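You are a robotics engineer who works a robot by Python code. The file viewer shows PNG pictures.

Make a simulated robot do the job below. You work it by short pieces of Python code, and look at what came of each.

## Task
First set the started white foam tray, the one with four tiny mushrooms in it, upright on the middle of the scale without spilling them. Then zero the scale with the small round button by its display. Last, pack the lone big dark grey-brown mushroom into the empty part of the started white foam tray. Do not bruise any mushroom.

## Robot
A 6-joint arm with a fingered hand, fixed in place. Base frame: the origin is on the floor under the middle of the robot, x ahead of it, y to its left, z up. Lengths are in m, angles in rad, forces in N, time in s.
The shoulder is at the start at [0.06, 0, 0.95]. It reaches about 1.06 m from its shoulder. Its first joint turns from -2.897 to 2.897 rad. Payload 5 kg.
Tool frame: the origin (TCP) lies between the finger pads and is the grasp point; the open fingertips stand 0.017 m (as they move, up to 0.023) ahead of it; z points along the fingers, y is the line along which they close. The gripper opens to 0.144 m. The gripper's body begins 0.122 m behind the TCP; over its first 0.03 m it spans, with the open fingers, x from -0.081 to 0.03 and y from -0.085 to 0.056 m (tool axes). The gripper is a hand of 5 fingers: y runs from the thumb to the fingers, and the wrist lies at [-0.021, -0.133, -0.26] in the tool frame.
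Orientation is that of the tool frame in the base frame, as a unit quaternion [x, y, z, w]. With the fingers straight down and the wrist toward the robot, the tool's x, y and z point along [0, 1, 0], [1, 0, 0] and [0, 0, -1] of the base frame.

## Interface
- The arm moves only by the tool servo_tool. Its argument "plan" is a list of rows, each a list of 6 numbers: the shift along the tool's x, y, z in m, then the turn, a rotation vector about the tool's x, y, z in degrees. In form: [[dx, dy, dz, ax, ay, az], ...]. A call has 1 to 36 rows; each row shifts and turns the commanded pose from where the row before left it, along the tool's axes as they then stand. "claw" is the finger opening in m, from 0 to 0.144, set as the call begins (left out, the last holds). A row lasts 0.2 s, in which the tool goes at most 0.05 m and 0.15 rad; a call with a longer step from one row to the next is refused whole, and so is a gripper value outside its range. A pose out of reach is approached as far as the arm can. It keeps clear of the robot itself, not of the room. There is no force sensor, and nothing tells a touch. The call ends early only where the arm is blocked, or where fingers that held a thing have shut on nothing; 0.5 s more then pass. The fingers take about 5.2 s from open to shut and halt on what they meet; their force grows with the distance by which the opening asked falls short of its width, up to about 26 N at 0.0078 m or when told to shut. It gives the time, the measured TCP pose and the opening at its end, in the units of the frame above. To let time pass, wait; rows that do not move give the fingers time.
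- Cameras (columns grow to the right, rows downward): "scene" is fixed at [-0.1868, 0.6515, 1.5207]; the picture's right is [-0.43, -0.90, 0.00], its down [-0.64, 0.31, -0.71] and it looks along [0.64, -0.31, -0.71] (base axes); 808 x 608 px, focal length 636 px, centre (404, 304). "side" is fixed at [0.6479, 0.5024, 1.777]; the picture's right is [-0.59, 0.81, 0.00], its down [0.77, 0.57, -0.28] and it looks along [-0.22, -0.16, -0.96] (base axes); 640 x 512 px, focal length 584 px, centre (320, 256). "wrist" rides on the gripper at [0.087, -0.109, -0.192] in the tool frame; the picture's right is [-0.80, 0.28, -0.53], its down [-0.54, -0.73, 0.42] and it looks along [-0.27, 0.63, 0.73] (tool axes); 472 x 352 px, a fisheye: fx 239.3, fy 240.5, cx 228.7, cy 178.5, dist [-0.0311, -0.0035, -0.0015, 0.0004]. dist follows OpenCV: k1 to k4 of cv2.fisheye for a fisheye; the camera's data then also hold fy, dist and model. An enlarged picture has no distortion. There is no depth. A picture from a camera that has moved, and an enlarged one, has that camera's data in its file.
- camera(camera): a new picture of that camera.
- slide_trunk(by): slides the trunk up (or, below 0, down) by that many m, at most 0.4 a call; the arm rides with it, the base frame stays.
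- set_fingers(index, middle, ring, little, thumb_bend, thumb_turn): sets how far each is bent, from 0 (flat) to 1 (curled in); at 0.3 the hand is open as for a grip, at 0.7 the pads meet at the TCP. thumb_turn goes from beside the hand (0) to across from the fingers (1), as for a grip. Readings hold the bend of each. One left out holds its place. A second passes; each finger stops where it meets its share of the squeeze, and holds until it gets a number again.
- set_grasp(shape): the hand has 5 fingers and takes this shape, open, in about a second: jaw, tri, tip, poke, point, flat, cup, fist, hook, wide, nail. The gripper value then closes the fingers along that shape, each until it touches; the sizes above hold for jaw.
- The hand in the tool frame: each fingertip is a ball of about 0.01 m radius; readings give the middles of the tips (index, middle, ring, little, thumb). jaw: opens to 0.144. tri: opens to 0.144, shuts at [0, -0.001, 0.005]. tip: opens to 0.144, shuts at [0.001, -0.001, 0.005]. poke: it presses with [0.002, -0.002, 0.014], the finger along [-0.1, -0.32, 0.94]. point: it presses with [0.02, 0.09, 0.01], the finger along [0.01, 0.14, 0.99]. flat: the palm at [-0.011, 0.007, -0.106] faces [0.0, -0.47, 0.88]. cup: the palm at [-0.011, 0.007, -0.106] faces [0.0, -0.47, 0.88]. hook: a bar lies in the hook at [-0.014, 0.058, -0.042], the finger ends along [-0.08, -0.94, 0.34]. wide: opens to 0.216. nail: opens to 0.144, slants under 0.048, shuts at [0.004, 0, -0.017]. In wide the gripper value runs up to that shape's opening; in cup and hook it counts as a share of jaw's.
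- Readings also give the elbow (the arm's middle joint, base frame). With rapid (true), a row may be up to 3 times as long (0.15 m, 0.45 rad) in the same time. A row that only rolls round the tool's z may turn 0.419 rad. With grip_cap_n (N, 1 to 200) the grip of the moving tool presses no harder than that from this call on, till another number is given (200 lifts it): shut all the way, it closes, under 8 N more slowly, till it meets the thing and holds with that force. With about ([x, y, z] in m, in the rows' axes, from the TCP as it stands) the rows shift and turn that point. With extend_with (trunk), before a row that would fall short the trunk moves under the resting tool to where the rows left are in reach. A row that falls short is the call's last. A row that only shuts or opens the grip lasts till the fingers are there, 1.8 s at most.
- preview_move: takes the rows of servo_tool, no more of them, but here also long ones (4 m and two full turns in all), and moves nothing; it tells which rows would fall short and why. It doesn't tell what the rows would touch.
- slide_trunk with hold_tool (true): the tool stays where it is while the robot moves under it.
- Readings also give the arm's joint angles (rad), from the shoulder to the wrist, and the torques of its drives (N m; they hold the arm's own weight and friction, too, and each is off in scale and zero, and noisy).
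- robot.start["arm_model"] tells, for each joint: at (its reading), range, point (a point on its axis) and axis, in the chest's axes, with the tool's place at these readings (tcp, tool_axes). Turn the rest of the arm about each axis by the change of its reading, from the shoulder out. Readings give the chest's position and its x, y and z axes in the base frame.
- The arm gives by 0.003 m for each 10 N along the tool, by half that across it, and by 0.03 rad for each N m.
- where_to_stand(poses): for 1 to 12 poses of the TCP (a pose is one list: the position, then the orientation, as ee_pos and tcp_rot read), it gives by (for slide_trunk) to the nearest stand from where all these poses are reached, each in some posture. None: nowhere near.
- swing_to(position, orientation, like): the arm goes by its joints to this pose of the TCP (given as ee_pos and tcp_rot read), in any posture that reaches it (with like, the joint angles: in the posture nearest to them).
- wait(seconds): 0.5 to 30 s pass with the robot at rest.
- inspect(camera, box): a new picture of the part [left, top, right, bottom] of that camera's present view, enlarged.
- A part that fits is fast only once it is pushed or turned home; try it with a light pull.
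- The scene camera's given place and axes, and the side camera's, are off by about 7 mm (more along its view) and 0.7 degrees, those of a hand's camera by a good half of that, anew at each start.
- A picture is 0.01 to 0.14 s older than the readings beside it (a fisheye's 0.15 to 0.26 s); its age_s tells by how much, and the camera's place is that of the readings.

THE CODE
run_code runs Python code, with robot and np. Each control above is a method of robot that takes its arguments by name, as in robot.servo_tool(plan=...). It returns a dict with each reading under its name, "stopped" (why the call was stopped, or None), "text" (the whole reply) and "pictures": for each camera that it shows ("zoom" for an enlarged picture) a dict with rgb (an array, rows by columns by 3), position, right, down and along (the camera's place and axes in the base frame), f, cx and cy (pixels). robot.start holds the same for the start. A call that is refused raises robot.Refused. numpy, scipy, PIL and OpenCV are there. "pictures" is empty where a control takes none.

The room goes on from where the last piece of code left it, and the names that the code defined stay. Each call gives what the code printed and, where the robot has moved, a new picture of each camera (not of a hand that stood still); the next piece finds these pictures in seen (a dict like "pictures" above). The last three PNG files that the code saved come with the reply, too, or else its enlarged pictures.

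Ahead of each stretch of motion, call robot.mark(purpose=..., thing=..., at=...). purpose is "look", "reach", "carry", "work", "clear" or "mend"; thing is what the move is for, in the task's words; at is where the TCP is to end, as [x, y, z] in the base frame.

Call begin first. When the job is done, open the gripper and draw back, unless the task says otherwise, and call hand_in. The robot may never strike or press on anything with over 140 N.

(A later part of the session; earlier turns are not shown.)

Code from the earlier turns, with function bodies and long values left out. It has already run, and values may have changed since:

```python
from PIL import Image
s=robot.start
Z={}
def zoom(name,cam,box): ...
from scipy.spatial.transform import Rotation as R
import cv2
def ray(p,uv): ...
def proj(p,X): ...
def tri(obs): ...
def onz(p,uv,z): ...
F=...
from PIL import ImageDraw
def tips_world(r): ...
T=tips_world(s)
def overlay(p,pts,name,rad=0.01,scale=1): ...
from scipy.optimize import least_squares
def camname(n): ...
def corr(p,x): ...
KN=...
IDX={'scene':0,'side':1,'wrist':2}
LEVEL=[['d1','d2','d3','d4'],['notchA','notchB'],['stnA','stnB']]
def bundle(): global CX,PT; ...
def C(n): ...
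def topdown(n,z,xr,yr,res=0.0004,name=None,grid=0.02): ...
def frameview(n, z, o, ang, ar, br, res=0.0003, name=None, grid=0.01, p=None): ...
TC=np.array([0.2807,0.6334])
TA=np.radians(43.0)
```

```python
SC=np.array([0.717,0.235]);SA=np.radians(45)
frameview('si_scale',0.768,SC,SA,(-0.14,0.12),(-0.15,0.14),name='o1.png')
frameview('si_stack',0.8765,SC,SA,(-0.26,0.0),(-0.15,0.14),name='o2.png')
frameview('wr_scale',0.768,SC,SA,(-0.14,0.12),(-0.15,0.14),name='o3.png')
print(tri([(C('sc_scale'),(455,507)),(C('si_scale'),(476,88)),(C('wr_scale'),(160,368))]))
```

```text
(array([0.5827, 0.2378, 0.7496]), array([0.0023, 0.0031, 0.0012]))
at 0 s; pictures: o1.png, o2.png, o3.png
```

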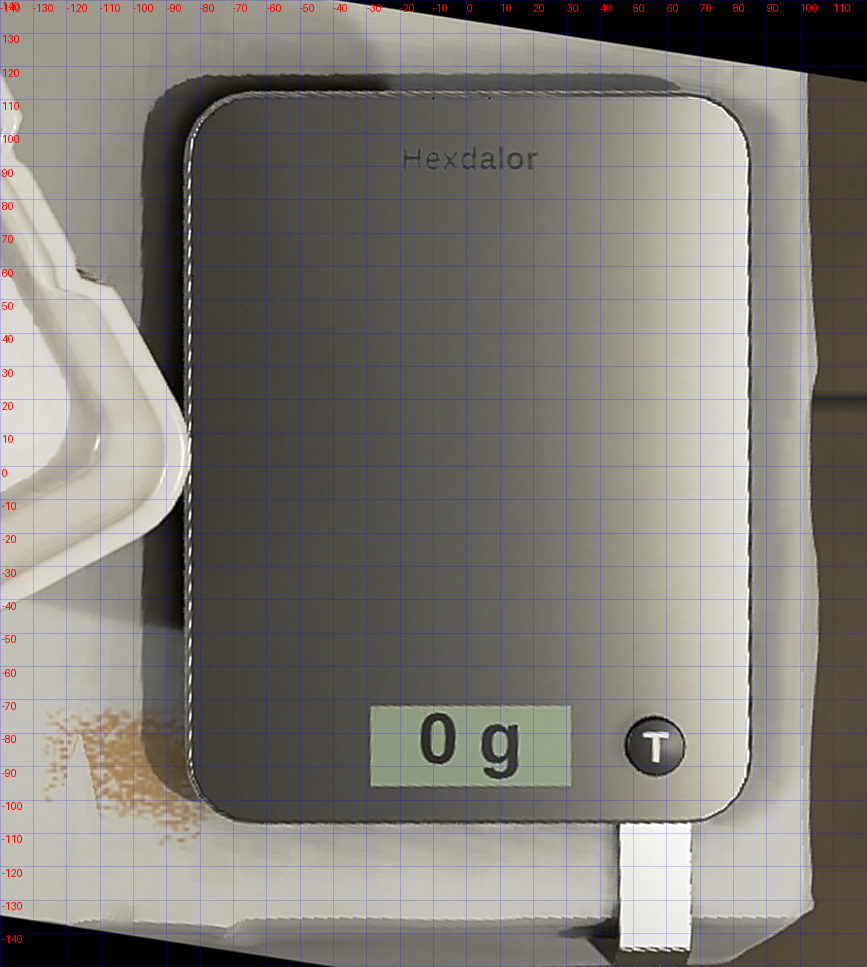

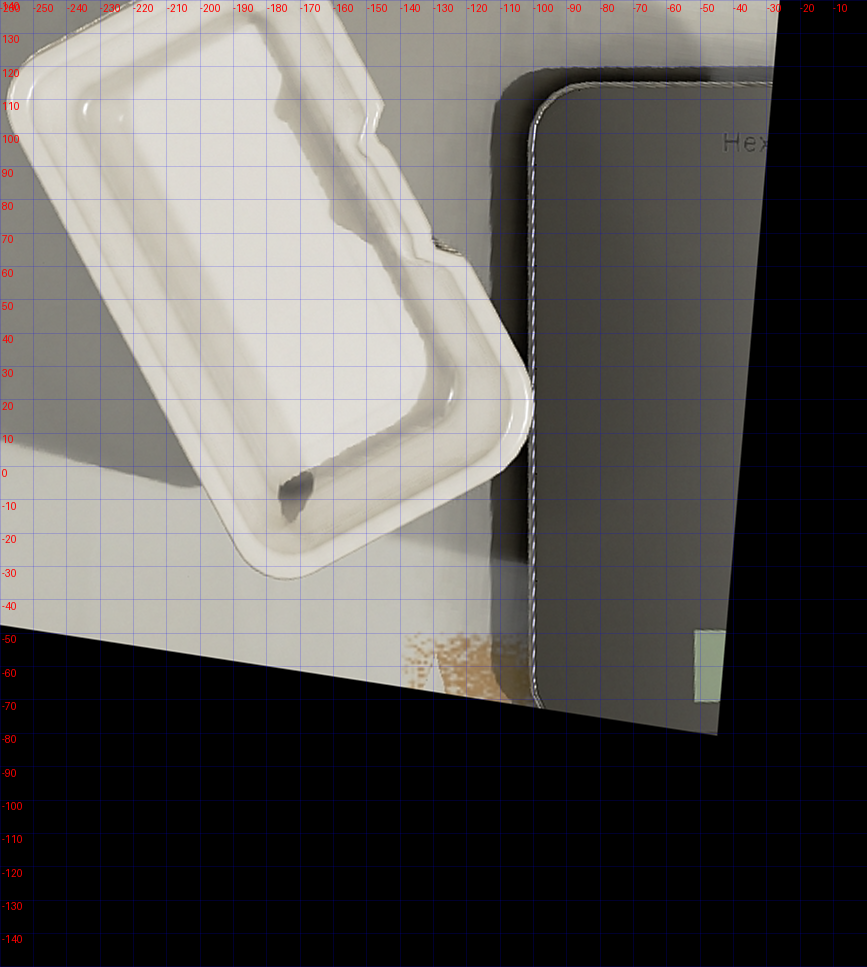

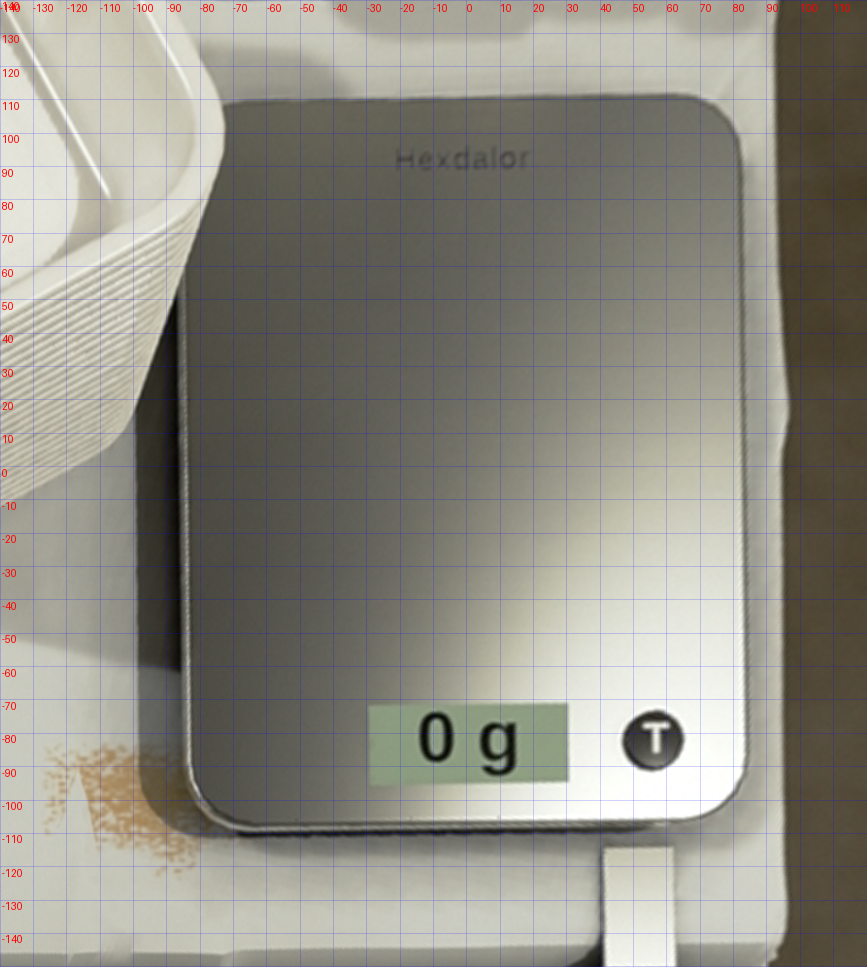

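```python
def fv2w(px,z,o,ang,ar,br,res=0.0003):
    Sx=np.array([np.cos(ang),np.sin(ang),0]);Lx=np.array([np.sin(ang),-np.cos(ang),0])
    return np.array([o[0],o[1],z])+(ar[0]+px[0]*res)*Lx+(br[1]-px[1]*res)*Sx
def scpx(n,px): return (n,tuple(proj(C(n),fv2w(px,0.768,SC,SA,(-0.14,0.12),(-0.15,0.14)))))
F['H']=[scpx('si_scale',(405,158)),scpx('wr_scale',(398,159))]
F['r']=[scpx('si_scale',(516,161)),scpx('wr_scale',(508,160))]
F['stain']=[scpx('si_scale',(80,735)),scpx('wr_scale',(80,764))]
F['clipL']=[scpx('si_scale',(620,948)),('sc_scale',(704,301)),('wr_scale',(380,392))]
F['clipR']=[scpx('si_scale',(690,948)),('sc_scale',(720,268)),('wr_scale',(403,387))]
F['clipR2']=[('sc_scale',(625,249)),('wr_scale',(387,344))]
F['clipL2']=[('sc_scale',(609,281)),('wr_scale',(364,349))]
F['fold']=[('sc_tray',(738,375)),('si_tray',(181,17))]
F['fold2']=[('sc_tray',(748,350)),('si_tray',(158,18))]
LEVEL=[['d1','d2','d3','d4','H','r'],['notchA','notchB'],['stnA','stnB'],['clipL','clipR','clipL2','clipR2']]
def ppx(n,px): return (C(n),tuple(proj(C(n),fv2w(px,0.765,TC,TA,(-0.12,0.12),(0.0,0.16)))))
def loc(X,o,ang):
    d=np.array(X)[:2]-o;return np.array([d@[np.sin(ang),-np.cos(ang)],d@[np.cos(ang),np.sin(ang)],X[2]])
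for nm,a,b in [('m1 near edge',(365,258),(350,255)),('m1 low',(360,277),(305,313)),('m2 edge',(600,310),(660,262)),('m2 left',(532,230),(573,190)),('m3 left',(476,215),(430,260)),('stem',(490,180),(482,188)),('m1 right',(426,210),(450,190))]:
    X,e=tri([ppx('si_pile',a),ppx('sc_pile',b)]);print(nm,loc(X,TC,TA),e)
bundle()
def Rdown(ang,tilt=0):
    y=np.array([np.cos(ang),np.sin(ang),0]);z=np.array([0,0,-1.]);x=np.cross(y,z)
    return R.from_matrix(np.array([x,y,z]).T)*R.from_rotvec([tilt,0,0])
def P7(p,r): return [float(v) for v in list(p)+list(r.as_quat())]
print(robot.where_to_stand(poses=[P7([*TC,0.78],Rdown(TA)),P7([*TC,0.95],Rdown(TA)),P7([*SC,0.8],Rdown(SA)),P7([*SC,0.95],Rdown(SA)),P7([0.4,0.465,0.76],Rdown(SA))])['text'])
for a in(-45,0,90,135):
    print(a,robot.where_to_stand(poses=[P7([*SC,0.8],Rdown(np.radians(a)))])['text'],robot.where_to_stand(poses=[P7([0.4,0.465,0.76],Rdown(np.radians(a)))])['text'])
```

```text
m1 near edge [-0.0128  0.0837  0.7619] [0.0017 0.0017]
m1 low [-0.0199  0.0757  0.7448] [0.001 0.001]
m2 edge [0.0661 0.0695 0.7868] [0. 0.]
m2 left [0.044  0.093  0.7813] [0.0007 0.0007]
m3 left [0.0172 0.0933 0.7455] [0.0009 0.0009]
stem [0.026  0.1057 0.7616] [0.0002 0.0002]
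m1 right [0.0108 0.0978 0.774 ] [0. 0.]
[[ 0.0018 -0.0013  0.0011 -0.0014  0.0011 -0.0113]
 [ 0.0018 -0.0008  0.006   0.0013  0.001  -0.0013]
 [-0.0006 -0.0015 -0.0007 -0.0004 -0.0003  0.0044]] 10.905838445341143
button [0.6974 0.1372 0.7702] [0.0002 0.0003 0.0002]
d1 [0.6882 0.1631 0.768 ] [0.0003 0.0001 0.0002]
d2 [0.6711 0.146  0.7682] [0.0001 0.0001 0.0002]
d3 [0.6284 0.1883 0.7681] [0.0002 0.0004 0.0002]
d4 [0.6457 0.2052 0.7679] [0.0001 0.0006 0.0007]
stem1 [0.2716 0.675  0.7525] [0.0002 0.0002]
stem2 [0.2633 0.6681 0.7531] [0. 0.]
stem3 [0.2492 0.6567 0.7558] [0. 0.]
stem4 [0.2467 0.6454 0.754 ] [0.0002 0.0002]
notchA [0.2616 0.5801 0.7806] [0.0005 0.0005]
notchB [0.2256 0.6175 0.7806] [0.0003 0.0003]
mushdot [0.4234 0.4638 0.765 ] [0.0003 0.0003]
mushtip [0.3709 0.4231 0.7509] [0. 0.]
mushnotch [0.3698 0.4457 0.759 ] [0. 0.]
stnA [0.6755 0.366  0.8767] [0.0004 0.0004]
stnB [0.691  0.4158 0.8765] [0.0007 0.0007]
H [0.7685 0.3144 0.7681] [0.0003 0.0003]
r [0.7915 0.2905 0.7681] [0.0004 0.0004]
stain [0.5769 0.2561 0.7536] [0.0004 0.0004]
clipL [0.6476 0.0946 0.7522] [0.0004 0.0004 0.0006]
clipR [0.6624 0.0792 0.7522] [0.0002 0.0004 0.0004]
clipR2 [0.6885 0.1068 0.7523] [0.0001 0.0001]
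clipL2 [0.6735 0.122  0.7522] [0.0001 0.0001]
fold [0.2126 0.5342 0.7465] [0.0004 0.0004]
fold2 [0.2196 0.5268 0.7478] [0.0001 0.0001]
by: 0.1
-45 by: 0.1 by: 0.0
0 by: 0.0 by: 0.0
90 by: 0.1 by: 0.0
135 by: None by: 0.0
at 0 s; pictures: scene, wrist, side
```

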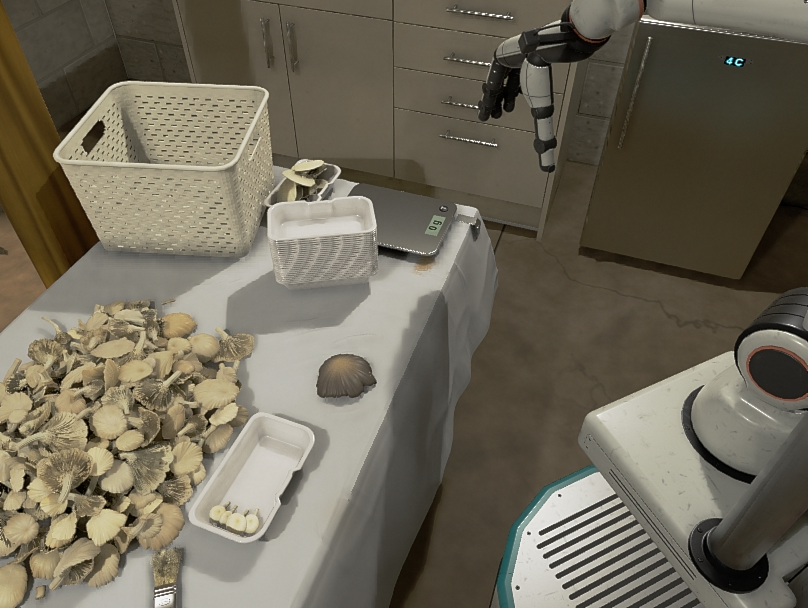

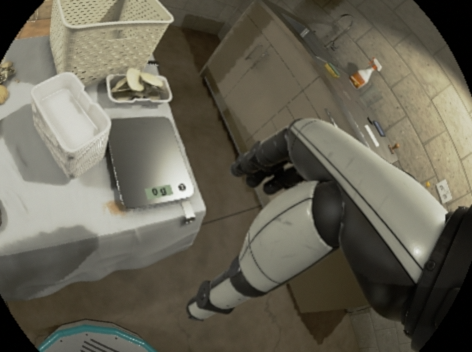

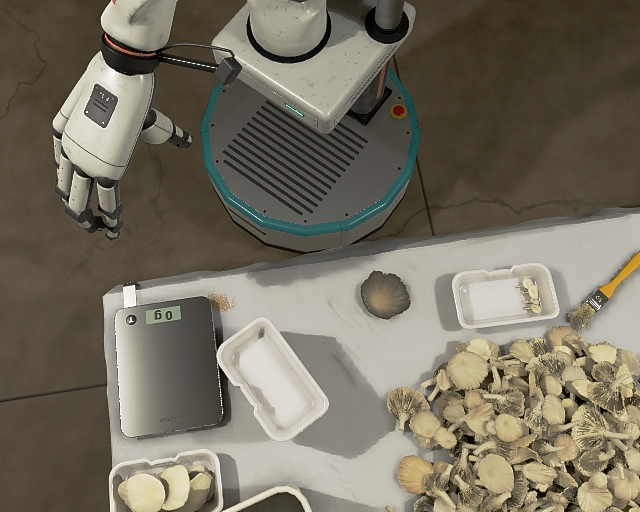

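```python
from scipy.spatial.transform import Slerp
from scipy.interpolate import CubicSpline, PchipInterpolator
def rows_from(p0,r0,poses):
    rows=[];p=np.array(p0,float);r=r0
    for q,rq in poses:
        rows.append([float(v) for v in list(r.inv().apply(np.array(q)-p))+list(np.degrees((r.inv()*rq).as_rotvec()))]);p=np.array(q,float);r=rq
    return rows
cur=s
def pose(r=None):
    r=r or cur;return np.array(r['ee_pos']),R.from_quat(r['tcp_rot'])
def prev(poses): 
    print(robot.preview_move(plan=rows_from(*pose(),poses))['text'])
for p in [P7([*TC,0.78],Rdown(TA)),P7([*TC,0.95],Rdown(TA)),P7([*SC,0.8],Rdown(SA)),P7([*SC,0.86],Rdown(SA)),P7([*SC,0.95],Rdown(SA)),P7([0.4,0.465,0.76],Rdown(SA))]:
    print(np.round(p,3),robot.where_to_stand(poses=[p])['text'])
prev([([*TC,0.87],Rdown(TA)),([*TC,0.78],Rdown(TA)),([*TC,0.87],Rdown(TA)),([0.6,0.12,0.85],Rdown(SA)),([*SC,0.82],Rdown(SA)),([*SC,0.80],Rdown(SA)),([*SC,0.88],Rdown(SA))])
frameview('si_tray',0.7806,TC,TA,(-0.12,0.12),(-0.1,0.1),name='o1.png')
frameview('sc_tray',0.7806,TC,TA,(-0.12,0.12),(-0.1,0.1),name='o2.png')
```

```text
[0.281 0.633 0.78  0.399 0.917 0.    0.   ] by: 0.0
[0.281 0.633 0.95  0.399 0.917 0.    0.   ] by: 0.0
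[0.717 0.235 0.8   0.383 0.924 0.    0.   ] by: 0.0
[0.717 0.235 0.86  0.383 0.924 0.    0.   ] by: 0.0
[0.717 0.235 0.95  0.383 0.924 0.    0.   ] by: 0.1
[0.4   0.465 0.76  0.383 0.924 0.    0.   ] by: 0.0
every row is in reach
fingertips at the last pose, as now bent (base frame): [[0.767, 0.298, 0.876], [0.785, 0.281, 0.875], [0.802, 0.265, 0.881], [0.816, 0.247, 0.907], [0.657, 0.175, 0.878]]
at 0 s; pictures: scene, wrist, side, o1.png, o2.png
```

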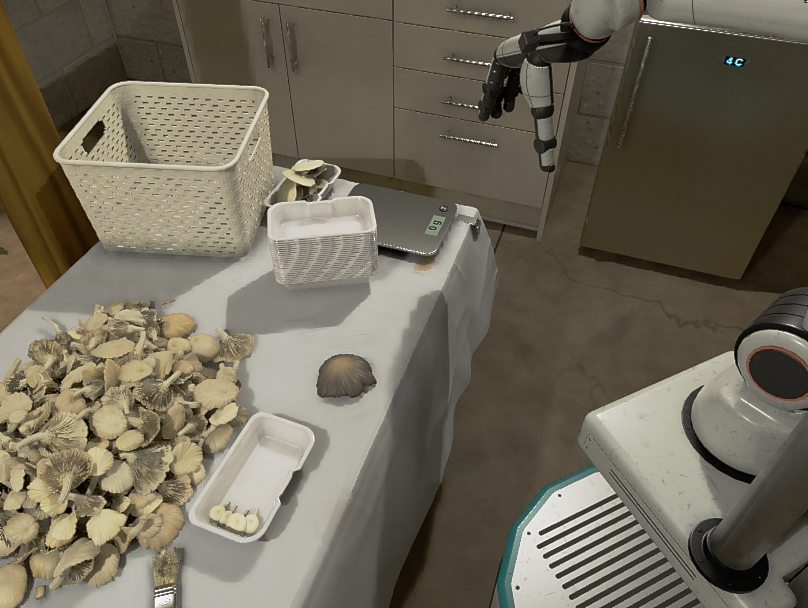

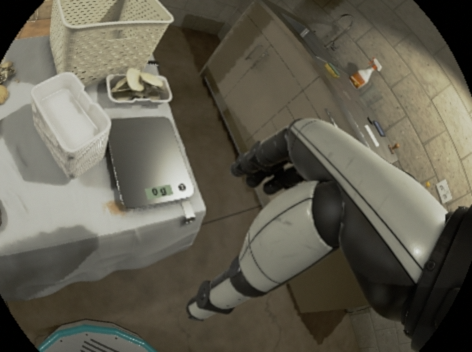

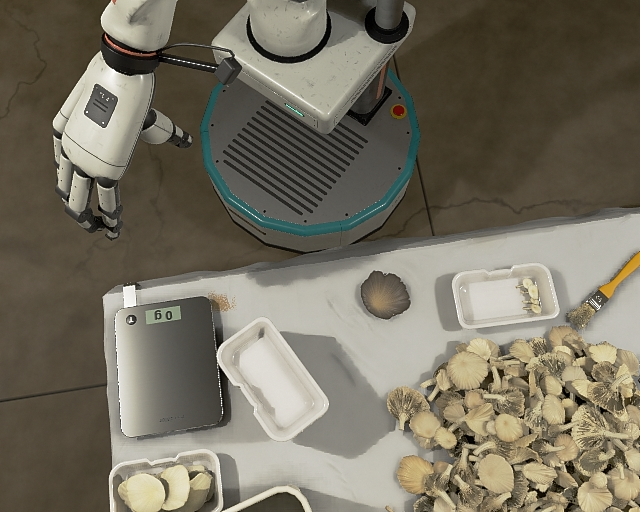

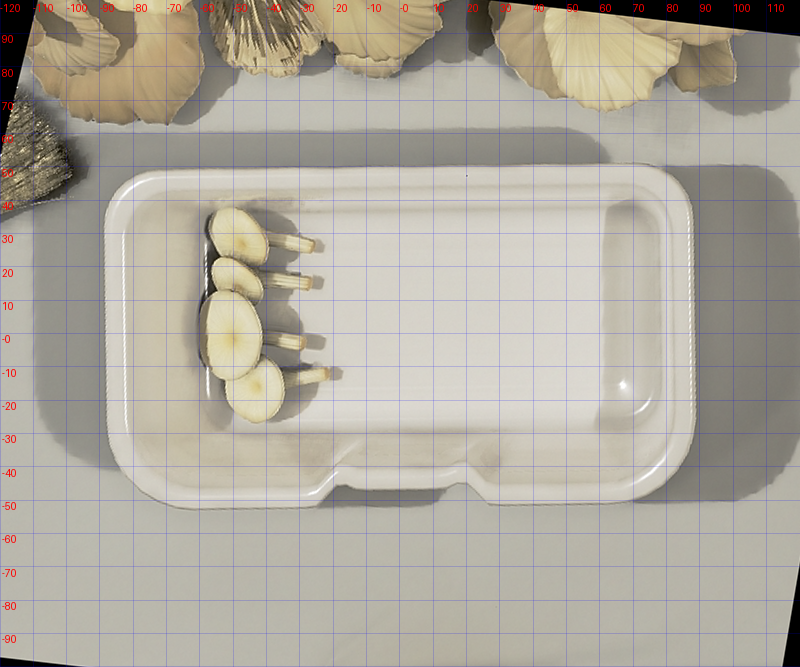

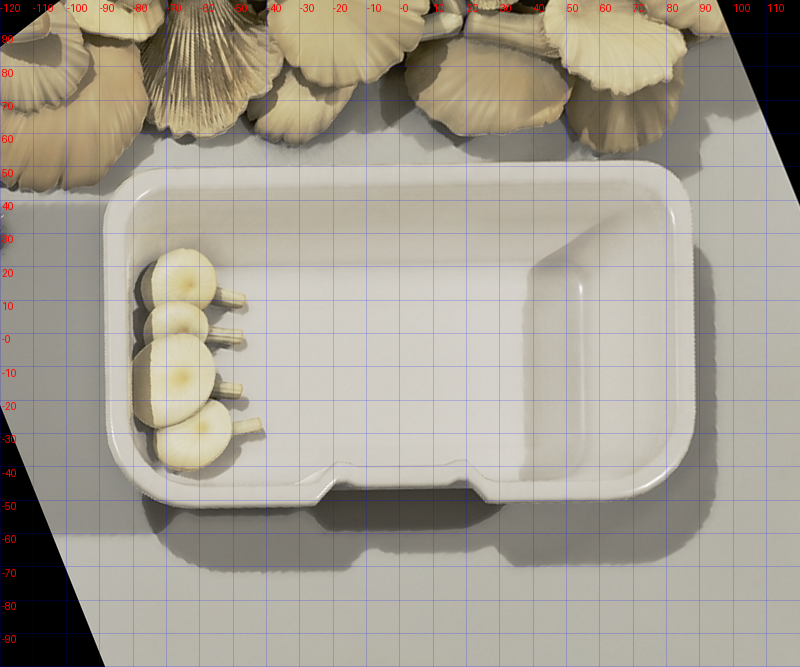

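```python
MC=np.array([0.399,0.465])
frameview('si_mush',0.755,MC,0,(-0.07,0.07),(-0.07,0.07),res=0.0002,name='o1.png')
frameview('sc_mush',0.755,MC,0,(-0.07,0.07),(-0.07,0.07),res=0.0002,name='o2.png')
```

```text
at 0 s; pictures: o1.png, o2.png
```

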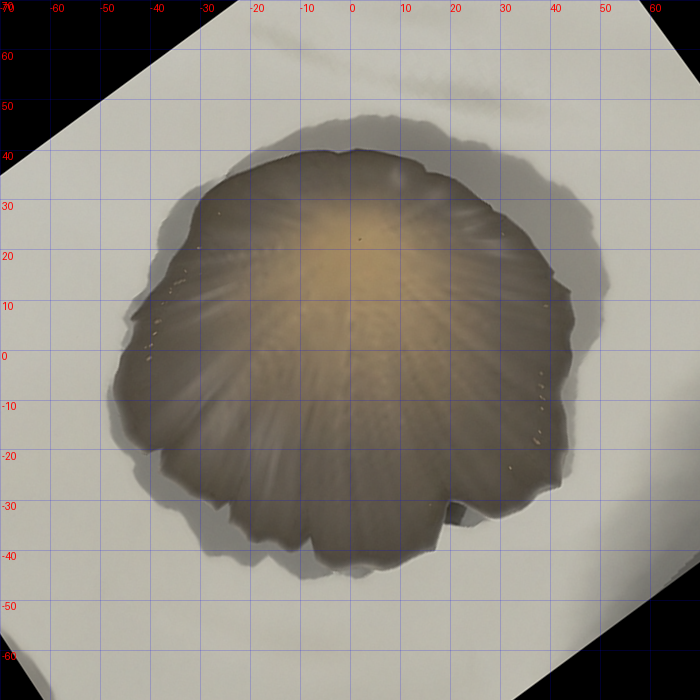

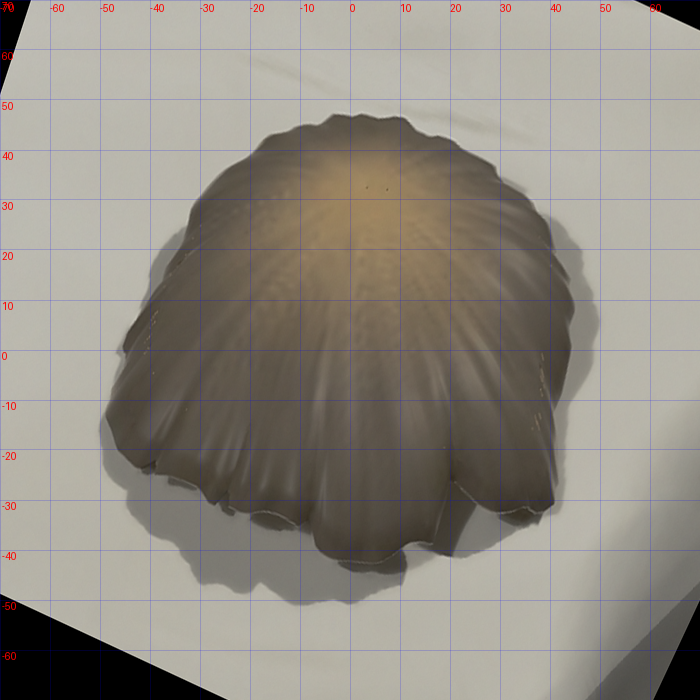

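```python
def W(o,ang,a,b,z): return np.array([o[0]+a*np.sin(ang)+b*np.cos(ang),o[1]-a*np.cos(ang)+b*np.sin(ang),z])
def make_path(p0,r0,pts,r1=None,step=0.04,rstep=0.11,blend=0.04,rspan=(0,1),ramp=(0.25,0.3),nmin=3):
    P=[np.array(p0,float)]+[np.array(p,float) for p in pts]
    D=[P[0]]
    bl=np.broadcast_to(blend,(max(len(P)-2,1),))
    for i in range(1,len(P)-1):
        a,b=P[i-1]-P[i],P[i+1]-P[i];la,lb=np.linalg.norm(a),np.linalg.norm(b)
        A=P[i]+a/la*min(bl[i-1],la*(0.7 if i==1 else 0.5));B=P[i]+b/lb*min(bl[i-1],lb*(0.7 if i==len(P)-2 else 0.5))
        for t in np.linspace(0,1,30): D.append((1-t)**2*A+2*t*(1-t)*P[i]+t*t*B)
    D.append(P[-1]);D=np.array(D);S=np.r_[0,np.cumsum(np.linalg.norm(np.diff(D,axis=0),axis=1)+1e-9)]
    r1=r0 if r1 is None else r1
    rv=(r0.inv()*r1).as_rotvec()
    t=np.linspace(0,1,1001);v=np.minimum(1,np.minimum(t/ramp[0],(1-t)/ramp[1]))+0.03;u=np.r_[0,np.cumsum(v[1:]+v[:-1])];u/=u[-1]
    for n in range(nmin,200):
        f=np.interp(np.arange(n+1)/n,t,u)
        g=np.clip((f-rspan[0])/(rspan[1]-rspan[0]),0,1)
        if np.diff(f).max()*S[-1]<=step and np.diff(g).max()*np.linalg.norm(rv)<=rstep: break
    return [(np.array([np.interp(fi*S[-1],S,D[:,k]) for k in range(3)]),r0*R.from_rotvec(rv*gi)) for fi,gi in zip(f[1:],g[1:])]
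cmd=pose(s)
def show(r):
    for k in('stopped','clock','ee_pos','tcp_rot','opening','shape','bend','fingertips','joint angles','joint torques','chest position'): print(k,r.get(k))
def run(poses,**kw):
    global cur,cmd
    rows=rows_from(*cmd,poses);print('rows',len(rows))
    cur=robot.servo_tool(plan=rows,**kw);show(cur)
    cmd=poses[-1] if not cur['stopped'] else pose(cur)
    print('err',np.array(cur['ee_pos'])-poses[-1][0],np.degrees((poses[-1][1].inv()*R.from_quat(cur['tcp_rot'])).as_rotvec()))
    return cur
def go(pts,r1=None,claw=None,cap=None,**kw):
    k={}
    if claw is not None:k['claw']=claw
    if cap is not None:k['grip_cap_n']=cap
    return run(make_path(*cmd,pts,r1,**kw),**k)
TA2=np.radians(43.6)
G=W(TC,TA,-0.007,0.001,0.785)
robot.mark(purpose='reach',thing='started white foam tray',at=[float(v) for v in G])
cur=robot.set_grasp(shape='tri');show(cur)
go([G+[0,0,0.11],G+[0,0,0.045]],Rdown(TA2),claw=0.112,step=0.045,blend=0.15,rspan=(0,0.9));
```

```text
stopped None
clock 0.9
ee_pos [0.5252, 0.1149, 1.0161]
tcp_rot [0.707, 0.707, 0.0, 0.001]
opening 0.142
shape tri
bend [0.31, 0.3, 0.92, 0.92, 0.31, 0.97]
fingertips [[0.0123, 0.0806, 0.0046], [-0.0133, 0.0811, 0.0069], [-0.0359, -0.0095, -0.0709], [-0.0512, -0.0126, -0.0786], [0.0, -0.0829, 0.0028]]
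joint angles [-0.278, -0.297, 0.0, 2.018, -0.48, 0.941, 0.136]
joint torques [-0.81, -11.65, 0.78, -15.81, -0.55, -2.39, 0.24]
chest position [-0.0001, 0.0006, 0.9489]
rows 20
stopped None
clock 6.0
ee_pos [0.2735, 0.6373, 0.8315]
tcp_rot [0.395, 0.919, -0.001, -0.001]
opening 0.1117
shape tri
bend [0.39, 0.39, 0.95, 0.96, 0.39, 0.99]
fingertips [[0.0125, 0.0662, 0.0065], [-0.013, 0.0663, 0.0058], [-0.0353, -0.01, -0.0794], [-0.0504, -0.0127, -0.0877], [0.0001, -0.0671, 0.0041]]
joint angles [-1.325, 0.386, 0.0, 1.707, -0.803, 0.665, 0.85]
joint torques [-1.04, -26.72, 0.55, -14.43, -1.21, -1.57, 0.33]
chest position [0.0006, 0.0028, 0.9495]
err [-0.0032 -0.0019  0.0015] [0.1504 0.0602 0.1175]
at 6 s; pictures: scene, wrist, side
```

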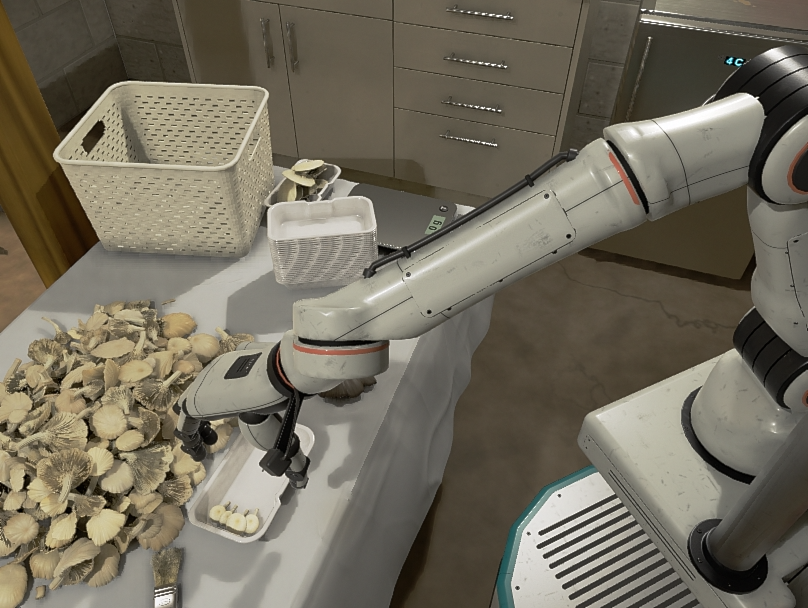

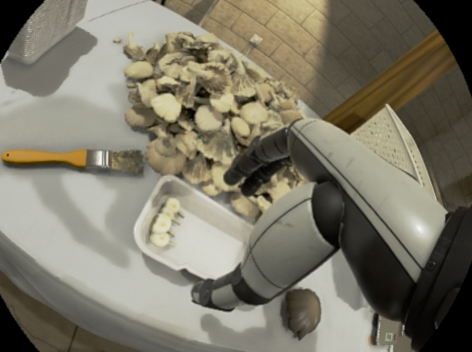

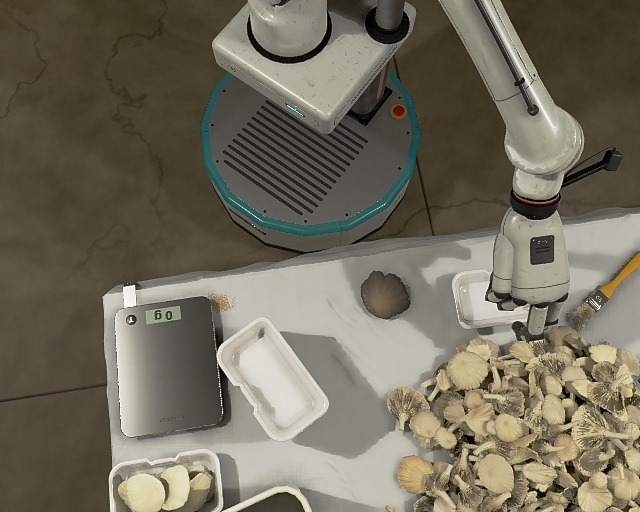

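```python
r1=robot.camera(camera='wrist');show(r1)
zoom('wr_tray','wrist',[120,150,280,320])
zoom('wr_mush','wrist',[270,283,332,345])
zoom('sc_hand2','scene',[165,390,335,550])
T2=tips_world(r1)
print([loc(t,TC,TA) for t in T2])
overlay(C('sc_hand2'),T2[[0,1,4]],'sc_hand2.png')
overlay(C('wr_tray'),[PT[k] for k in('stem1','stem2','stem3','stem4','notchB')],'wr_tray.png',rad=0.002,scale=2)
Image.fromarray(Z['wr_mush']['rgb']).resize((944,944),Image.LANCZOS).save('wr_mush.png')
```

```text
stopped None
clock None
ee_pos None
tcp_rot None
opening None
shape None
bend None
fingertips None
joint angles None
joint torques None
chest position None
wr_tray (472, 472, 3) {'position': array([0.1352, 0.6254, 1.0236]), 'right': array([ 0.7555, -0.3826,  0.5319]), 'down': array([-0.1539, -0.8927, -0.4235]), 'along': array([ 0.6369,  0.2381, -0.7333]), 'f': 537.1, 'cx': 323.4, 'cy': 69.2, 'age_s': 0.184}
wr_mush (472, 472, 3) {'position': array([0.1352, 0.6254, 1.0236]), 'right': array([ 0.7555, -0.3826,  0.5319]), 'down': array([-0.1539, -0.8927, -0.4235]), 'along': array([ 0.6369,  0.2381, -0.7333]), 'f': 1013.8, 'cx': -156.1, 'cy': -479.6, 'age_s': 0.184}
sc_hand2 (608, 808, 3) {'position': array([-0.1868,  0.6515,  1.5207]), 'right': array([-0.4345, -0.9007,  0.    ]), 'down': array([-0.6359,  0.3068, -0.7082]), 'along': array([ 0.6378, -0.3077, -0.7061]), 'f': 2418.3, 'cx': 989.2, 'cy': -326.8, 'age_s': 0.042}
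Traceback (most recent call last):
  File "code13", line 6, in <module>
    T2=tips_world(r1)
  File "code5", line 4, in tips_world
    Rm=R.from_quat(r['tcp_rot']).as_matrix()
                   ~^^^^^^^^^^^
KeyError: 'tcp_rot'
at 6 s; pictures: wr_tray.png, wr_mush.png, sc_hand2.png
```

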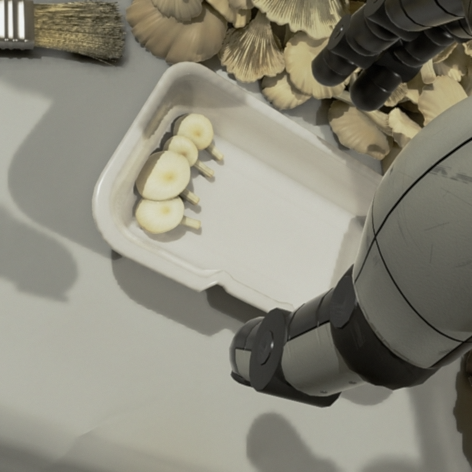

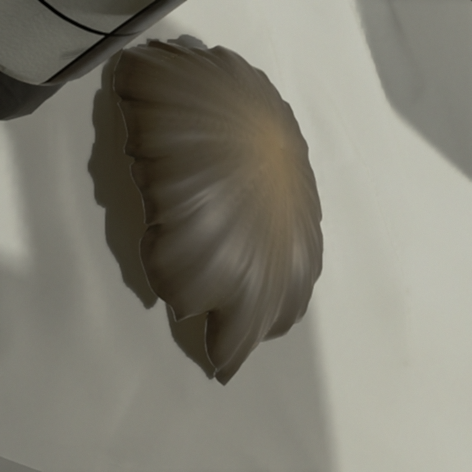

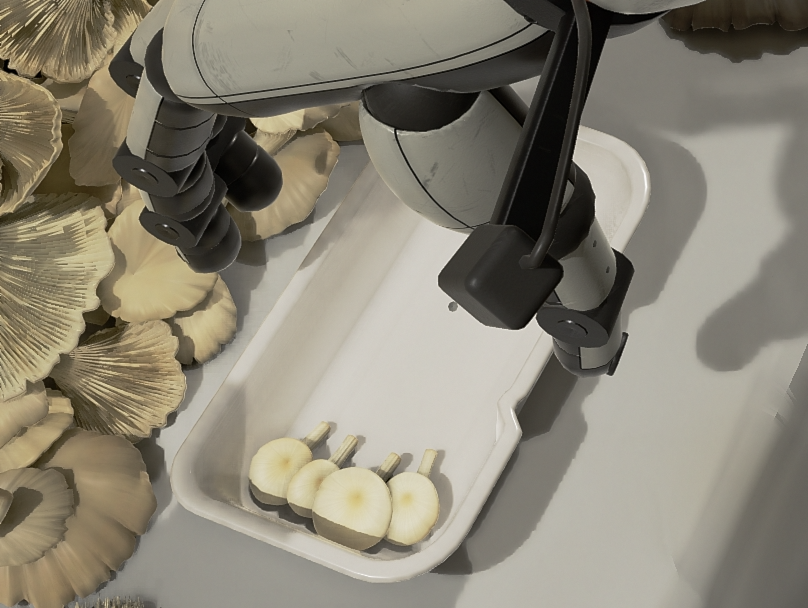

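```python
T2=tips_world(cur)
print([loc(t,TC,TA) for t in T2])
overlay(C('sc_hand2'),T2[[0,1,4]],'o1.png')
overlay(C('wr_tray'),[PT[k] for k in('stem1','stem2','stem3','stem4','notchB')],'o2.png',rad=0.002,scale=2)
overlay(C('wr_mush'),[PT[k] for k in('mushdot','mushtip','mushnotch')],'o3.png',rad=0.001,scale=2)
```

```text
[array([-0.0208,  0.0635,  0.8248]), array([0.0047, 0.0638, 0.8255]), array([ 0.0277, -0.0121,  0.9109]), array([ 0.0428, -0.0147,  0.9192]), array([-0.0073, -0.0697,  0.8276])]
o1.png 204.9 233.9 28.2
o1.png 247.9 171.2 27.9
o1.png 582.2 331.3 29.9
o2.png 216.7 161.2 3.5
o2.png 207.9 176.9 3.5
o2.png 192.9 203.9 3.7
o2.png 194.4 227.5 3.7
o2.png 193.2 292.9 4.1
o3.png 277.9 155.4 2.4
o3.png 219.7 393.3 2.4
o3.png 203.9 318.4 2.5
at 6 s; pictures: o1.png, o2.png, o3.png
```

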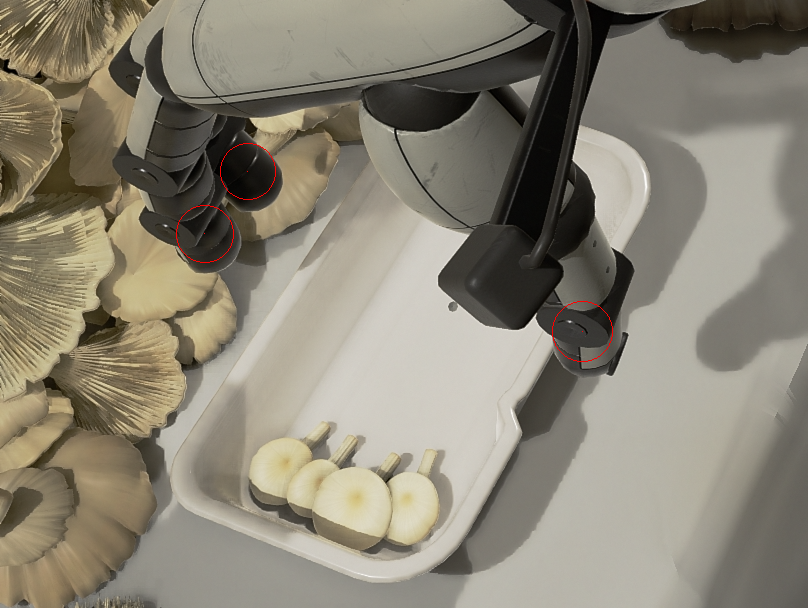

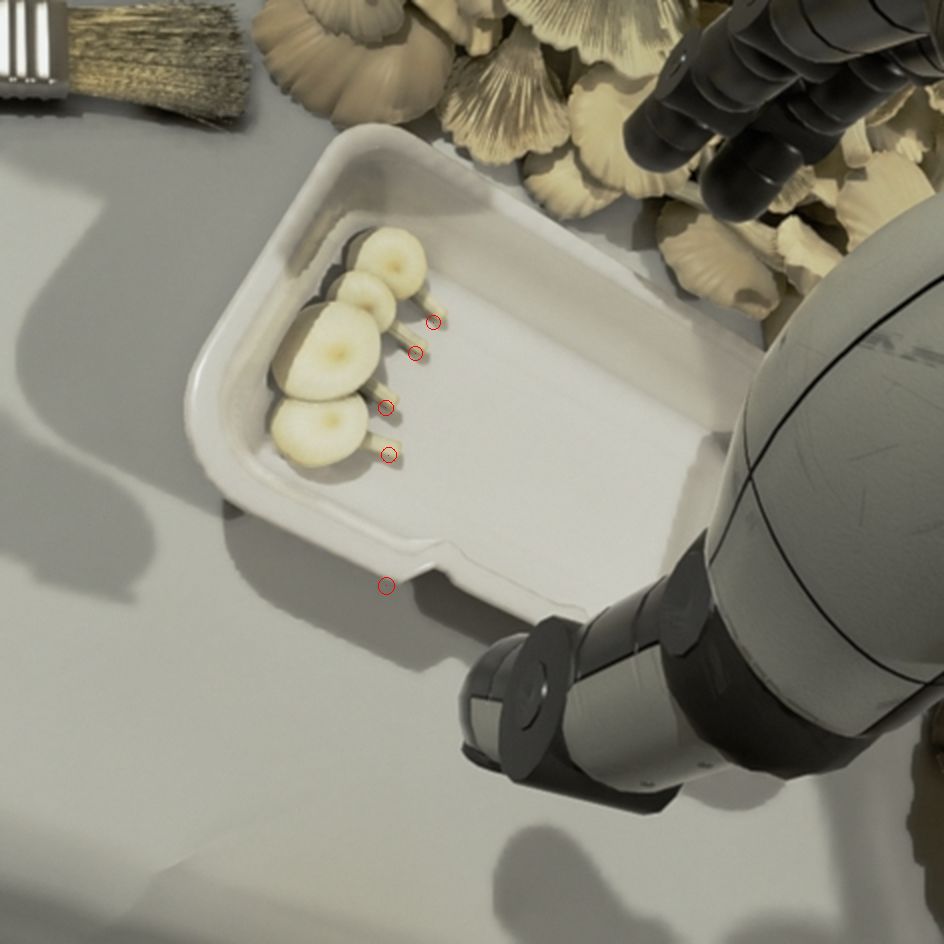

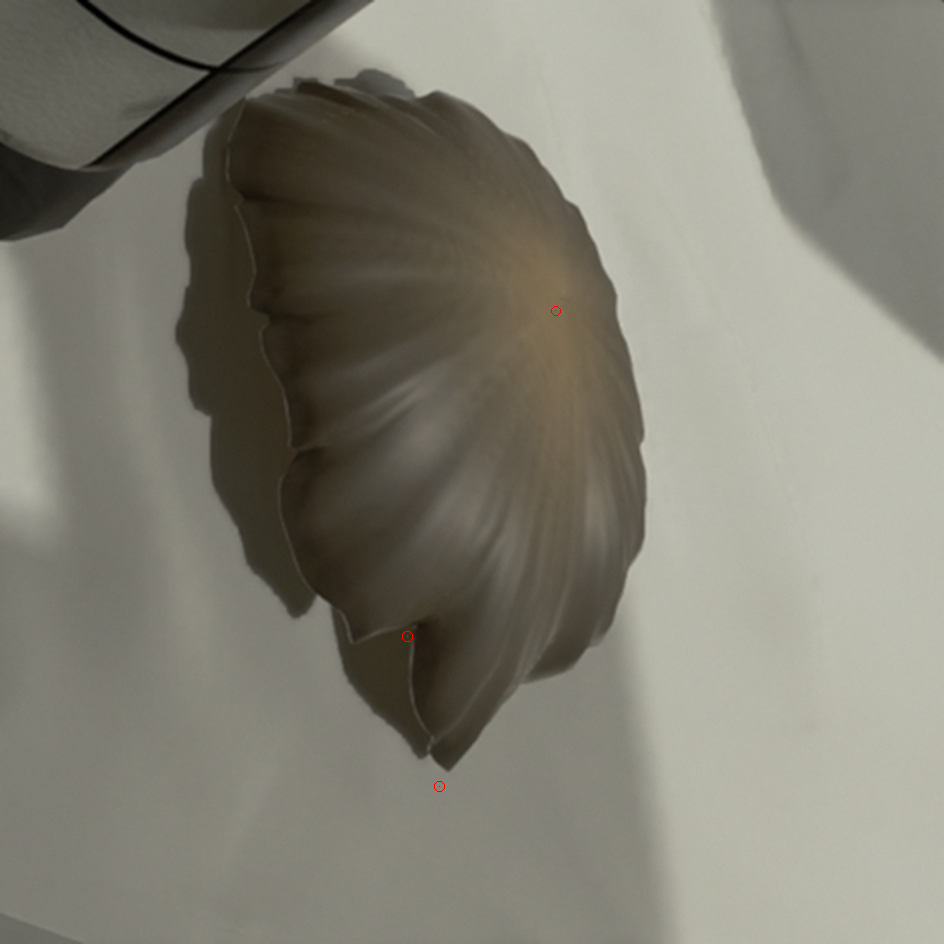

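```python
for k,uv in dict(stem1=(221,159),stem2=(211.5,175.5),stem3=(197,201.5),stem4=(199.5,225),notchB=(199,291)).items(): F[k].append(('wr_tray',uv))
F['mushtip'].append(('wr_mush',(224,384)));F['mushnotch'].append(('wr_mush',(208,313)))
F['cap3']=[('sc_tray',(343,452)),('si_tray',(443,242)),('wr_tray',(169.5,177.5))]
F['cap1']=[('sc_tray',(277,417)),('si_tray',(452,319)),('wr_tray',(198,133))]
F['cap4']=[('sc_tray',(394,452)),('si_tray',(414,204)),('wr_tray',(166,211))]
KN+= [('sc_hand2',(210,242),T2[0]),('sc_hand2',(253,181),T2[1]),('sc_hand2',(585,344),T2[4]),('wr_tray',(330,67),T2[0]),('wr_tray',(368,92),T2[1])]
bundle()
zr=PT['notchA'][2]
frameview('si_tray',zr,TC,TA,(-0.12,0.12),(-0.1,0.1),name='o1.png')
frameview('wr_tray',zr,TC,TA,(-0.12,0.12),(-0.1,0.1),name='o2.png')
```

```text
[[ 0.0008 -0.0042  0.0021 -0.0031  0.0014 -0.0076]
 [ 0.0018 -0.0015  0.0072 -0.0007  0.0005  0.0016]
 [-0.0005 -0.0019 -0.0007 -0.0014  0.0006  0.0071]] 21.56037594311362
button [0.698  0.1369 0.7702] [0.0002 0.0003 0.0002]
d1 [0.6888 0.1628 0.7682] [0.0003 0.0001 0.0002]
d2 [0.6716 0.1458 0.7683] [0.0001 0.0001 0.0002]
d3 [0.6291 0.1882 0.7682] [0.0002 0.0004 0.0002]
d4 [0.6464 0.205  0.7681] [0.0001 0.0006 0.0007]
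stem1 [0.2745 0.6755 0.7532] [0.0001 0.0001 0.0001]
stem2 [0.2661 0.6685 0.7533] [0.0004 0.0002 0.0003]
stem3 [0.2521 0.6573 0.7561] [0.0002 0.0003 0.0002]
stem4 [0.2496 0.6459 0.7545] [0.0005 0.0005 0.0001]
notchA [0.2642 0.5805 0.781 ] [0.0004 0.0004]
notchB [0.2283 0.6177 0.781 ] [0.0006 0.0003 0.0004]
mushdot [0.4253 0.464  0.7657] [0.0003 0.0003]
mushtip [0.373  0.4237 0.7513] [0.0002 0.0002 0.0003]
mushnotch [0.3717 0.4459 0.7595] [0.0001 0.0001 0.0002]
stnA [0.6763 0.3656 0.8777] [0.0002 0.0002]
stnB [0.692  0.4153 0.8775] [0.0008 0.0008]
H [0.7695 0.3138 0.7683] [0.0003 0.0003]
r [0.7924 0.2899 0.7683] [0.0005 0.0005]
stain [0.5778 0.2561 0.7534] [0.0003 0.0003]
clipL [0.6482 0.0943 0.7519] [0.0004 0.0004 0.0006]
clipR [0.6629 0.0789 0.7519] [0.0002 0.0003 0.0004]
clipR2 [0.6891 0.1064 0.752 ] [0.0001 0.0001]
clipL2 [0.6742 0.1217 0.7519] [0.0002 0.0002]
fold [0.2152 0.5348 0.7467] [0.0004 0.0004]
fold2 [0.2221 0.5275 0.748 ] [0.0001 0.0001]
cap3 [0.2402 0.6734 0.7609] [0.0004 0.0009 0.0006]
cap1 [0.2649 0.6924 0.7579] [0.0016 0.0019 0.0003]
cap4 [0.233  0.6569 0.7602] [0.0004 0.0005 0.0007]
at 6 s; pictures: o1.png, o2.png
```

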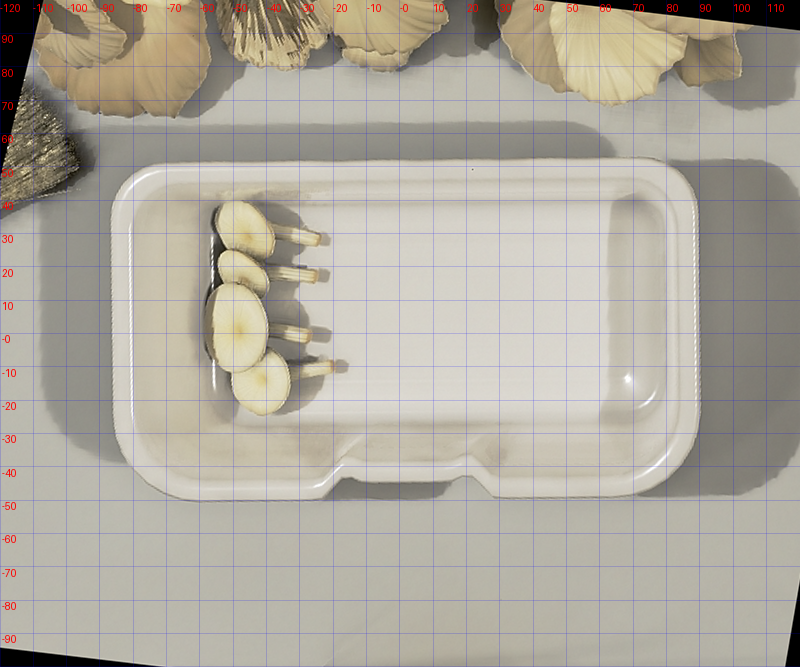

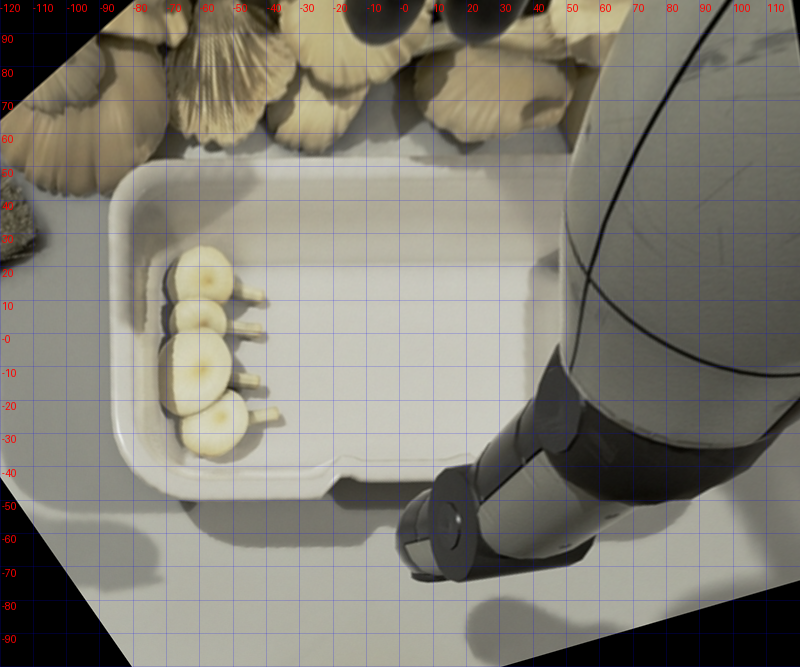

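```python
cmd=(np.array(cur['ee_pos'])+[0.0008,0,0],cmd[1])
G=W(TC,TA,-0.002,0.0025,0.778)
robot.mark(purpose='reach',thing='started white foam tray',at=[float(v) for v in G])
go([G+[0,0,0.025],G],step=0.015,blend=0.02);
cur=robot.servo_tool(plan=[[0]*6],claw=0.085,grip_cap_n=4);show(cur)
zoom('wr_g','wrist',[120,140,300,320]);zoom('sc_g','scene',[165,390,335,550]);
```

```text
rows 5
stopped None
clock 7.5
ee_pos [0.2833, 0.6371, 0.7776]
tcp_rot [0.394, 0.919, 0.001, -0.001]
opening 0.1117
shape tri
bend [0.39, 0.39, 0.95, 0.96, 0.39, 0.99]
fingertips [[0.0125, 0.0662, 0.0065], [-0.013, 0.0663, 0.0058], [-0.0353, -0.01, -0.0794], [-0.0504, -0.0127, -0.0877], [0.0001, -0.0671, 0.0041]]
joint angles [-1.309, 0.456, 0.0, 1.747, -0.885, 0.553, 0.998]
joint torques [-0.42, -27.36, 0.26, -13.57, -1.07, -1.2, 0.31]
chest position [0.0007, 0.0029, 0.9495]
err [ 0.0021  0.0005 -0.0004] [-0.0602  0.1505  0.0122]
stopped None
clock 8.6
ee_pos [0.2832, 0.6372, 0.7777]
tcp_rot [0.394, 0.919, 0.001, -0.001]
opening 0.0906
shape tri
bend [0.43, 0.45, 0.97, 0.98, 0.45, 0.99]
fingertips [[0.0126, 0.0579, 0.006], [-0.0131, 0.0532, 0.0062], [-0.0347, -0.0097, -0.0832], [-0.0512, -0.0108, -0.0923], [-0.0003, -0.0549, 0.0045]]
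joint angles [-1.309, 0.456, 0.0, 1.747, -0.887, 0.555, 1.0]
joint torques [-0.6, -27.03, 0.62, -13.85, -1.07, -1.19, 0.32]
chest position [0.0007, 0.0029, 0.9495]
wr_g (472, 472, 3) {'position': array([0.1451, 0.6231, 0.9699]), 'right': array([ 0.7558, -0.3821,  0.5318]), 'down': array([-0.1524, -0.8925, -0.4246]), 'along': array([ 0.6368,  0.2398, -0.7327]), 'f': 504.4, 'cx': 291.6, 'cy': 91.0, 'age_s': 0.201}
sc_g (608, 808, 3) {'position': array([-0.1868,  0.6515,  1.5207]), 'right': array([-0.4345, -0.9007,  0.    ]), 'down': array([-0.6359,  0.3068, -0.7082]), 'along': array([ 0.6378, -0.3077, -0.7061]), 'f': 2418.3, 'cx': 989.2, 'cy': -326.8, 'age_s': 0.026}
at 9 s; pictures: scene, wrist, side, wr_g.png, sc_g.png
```

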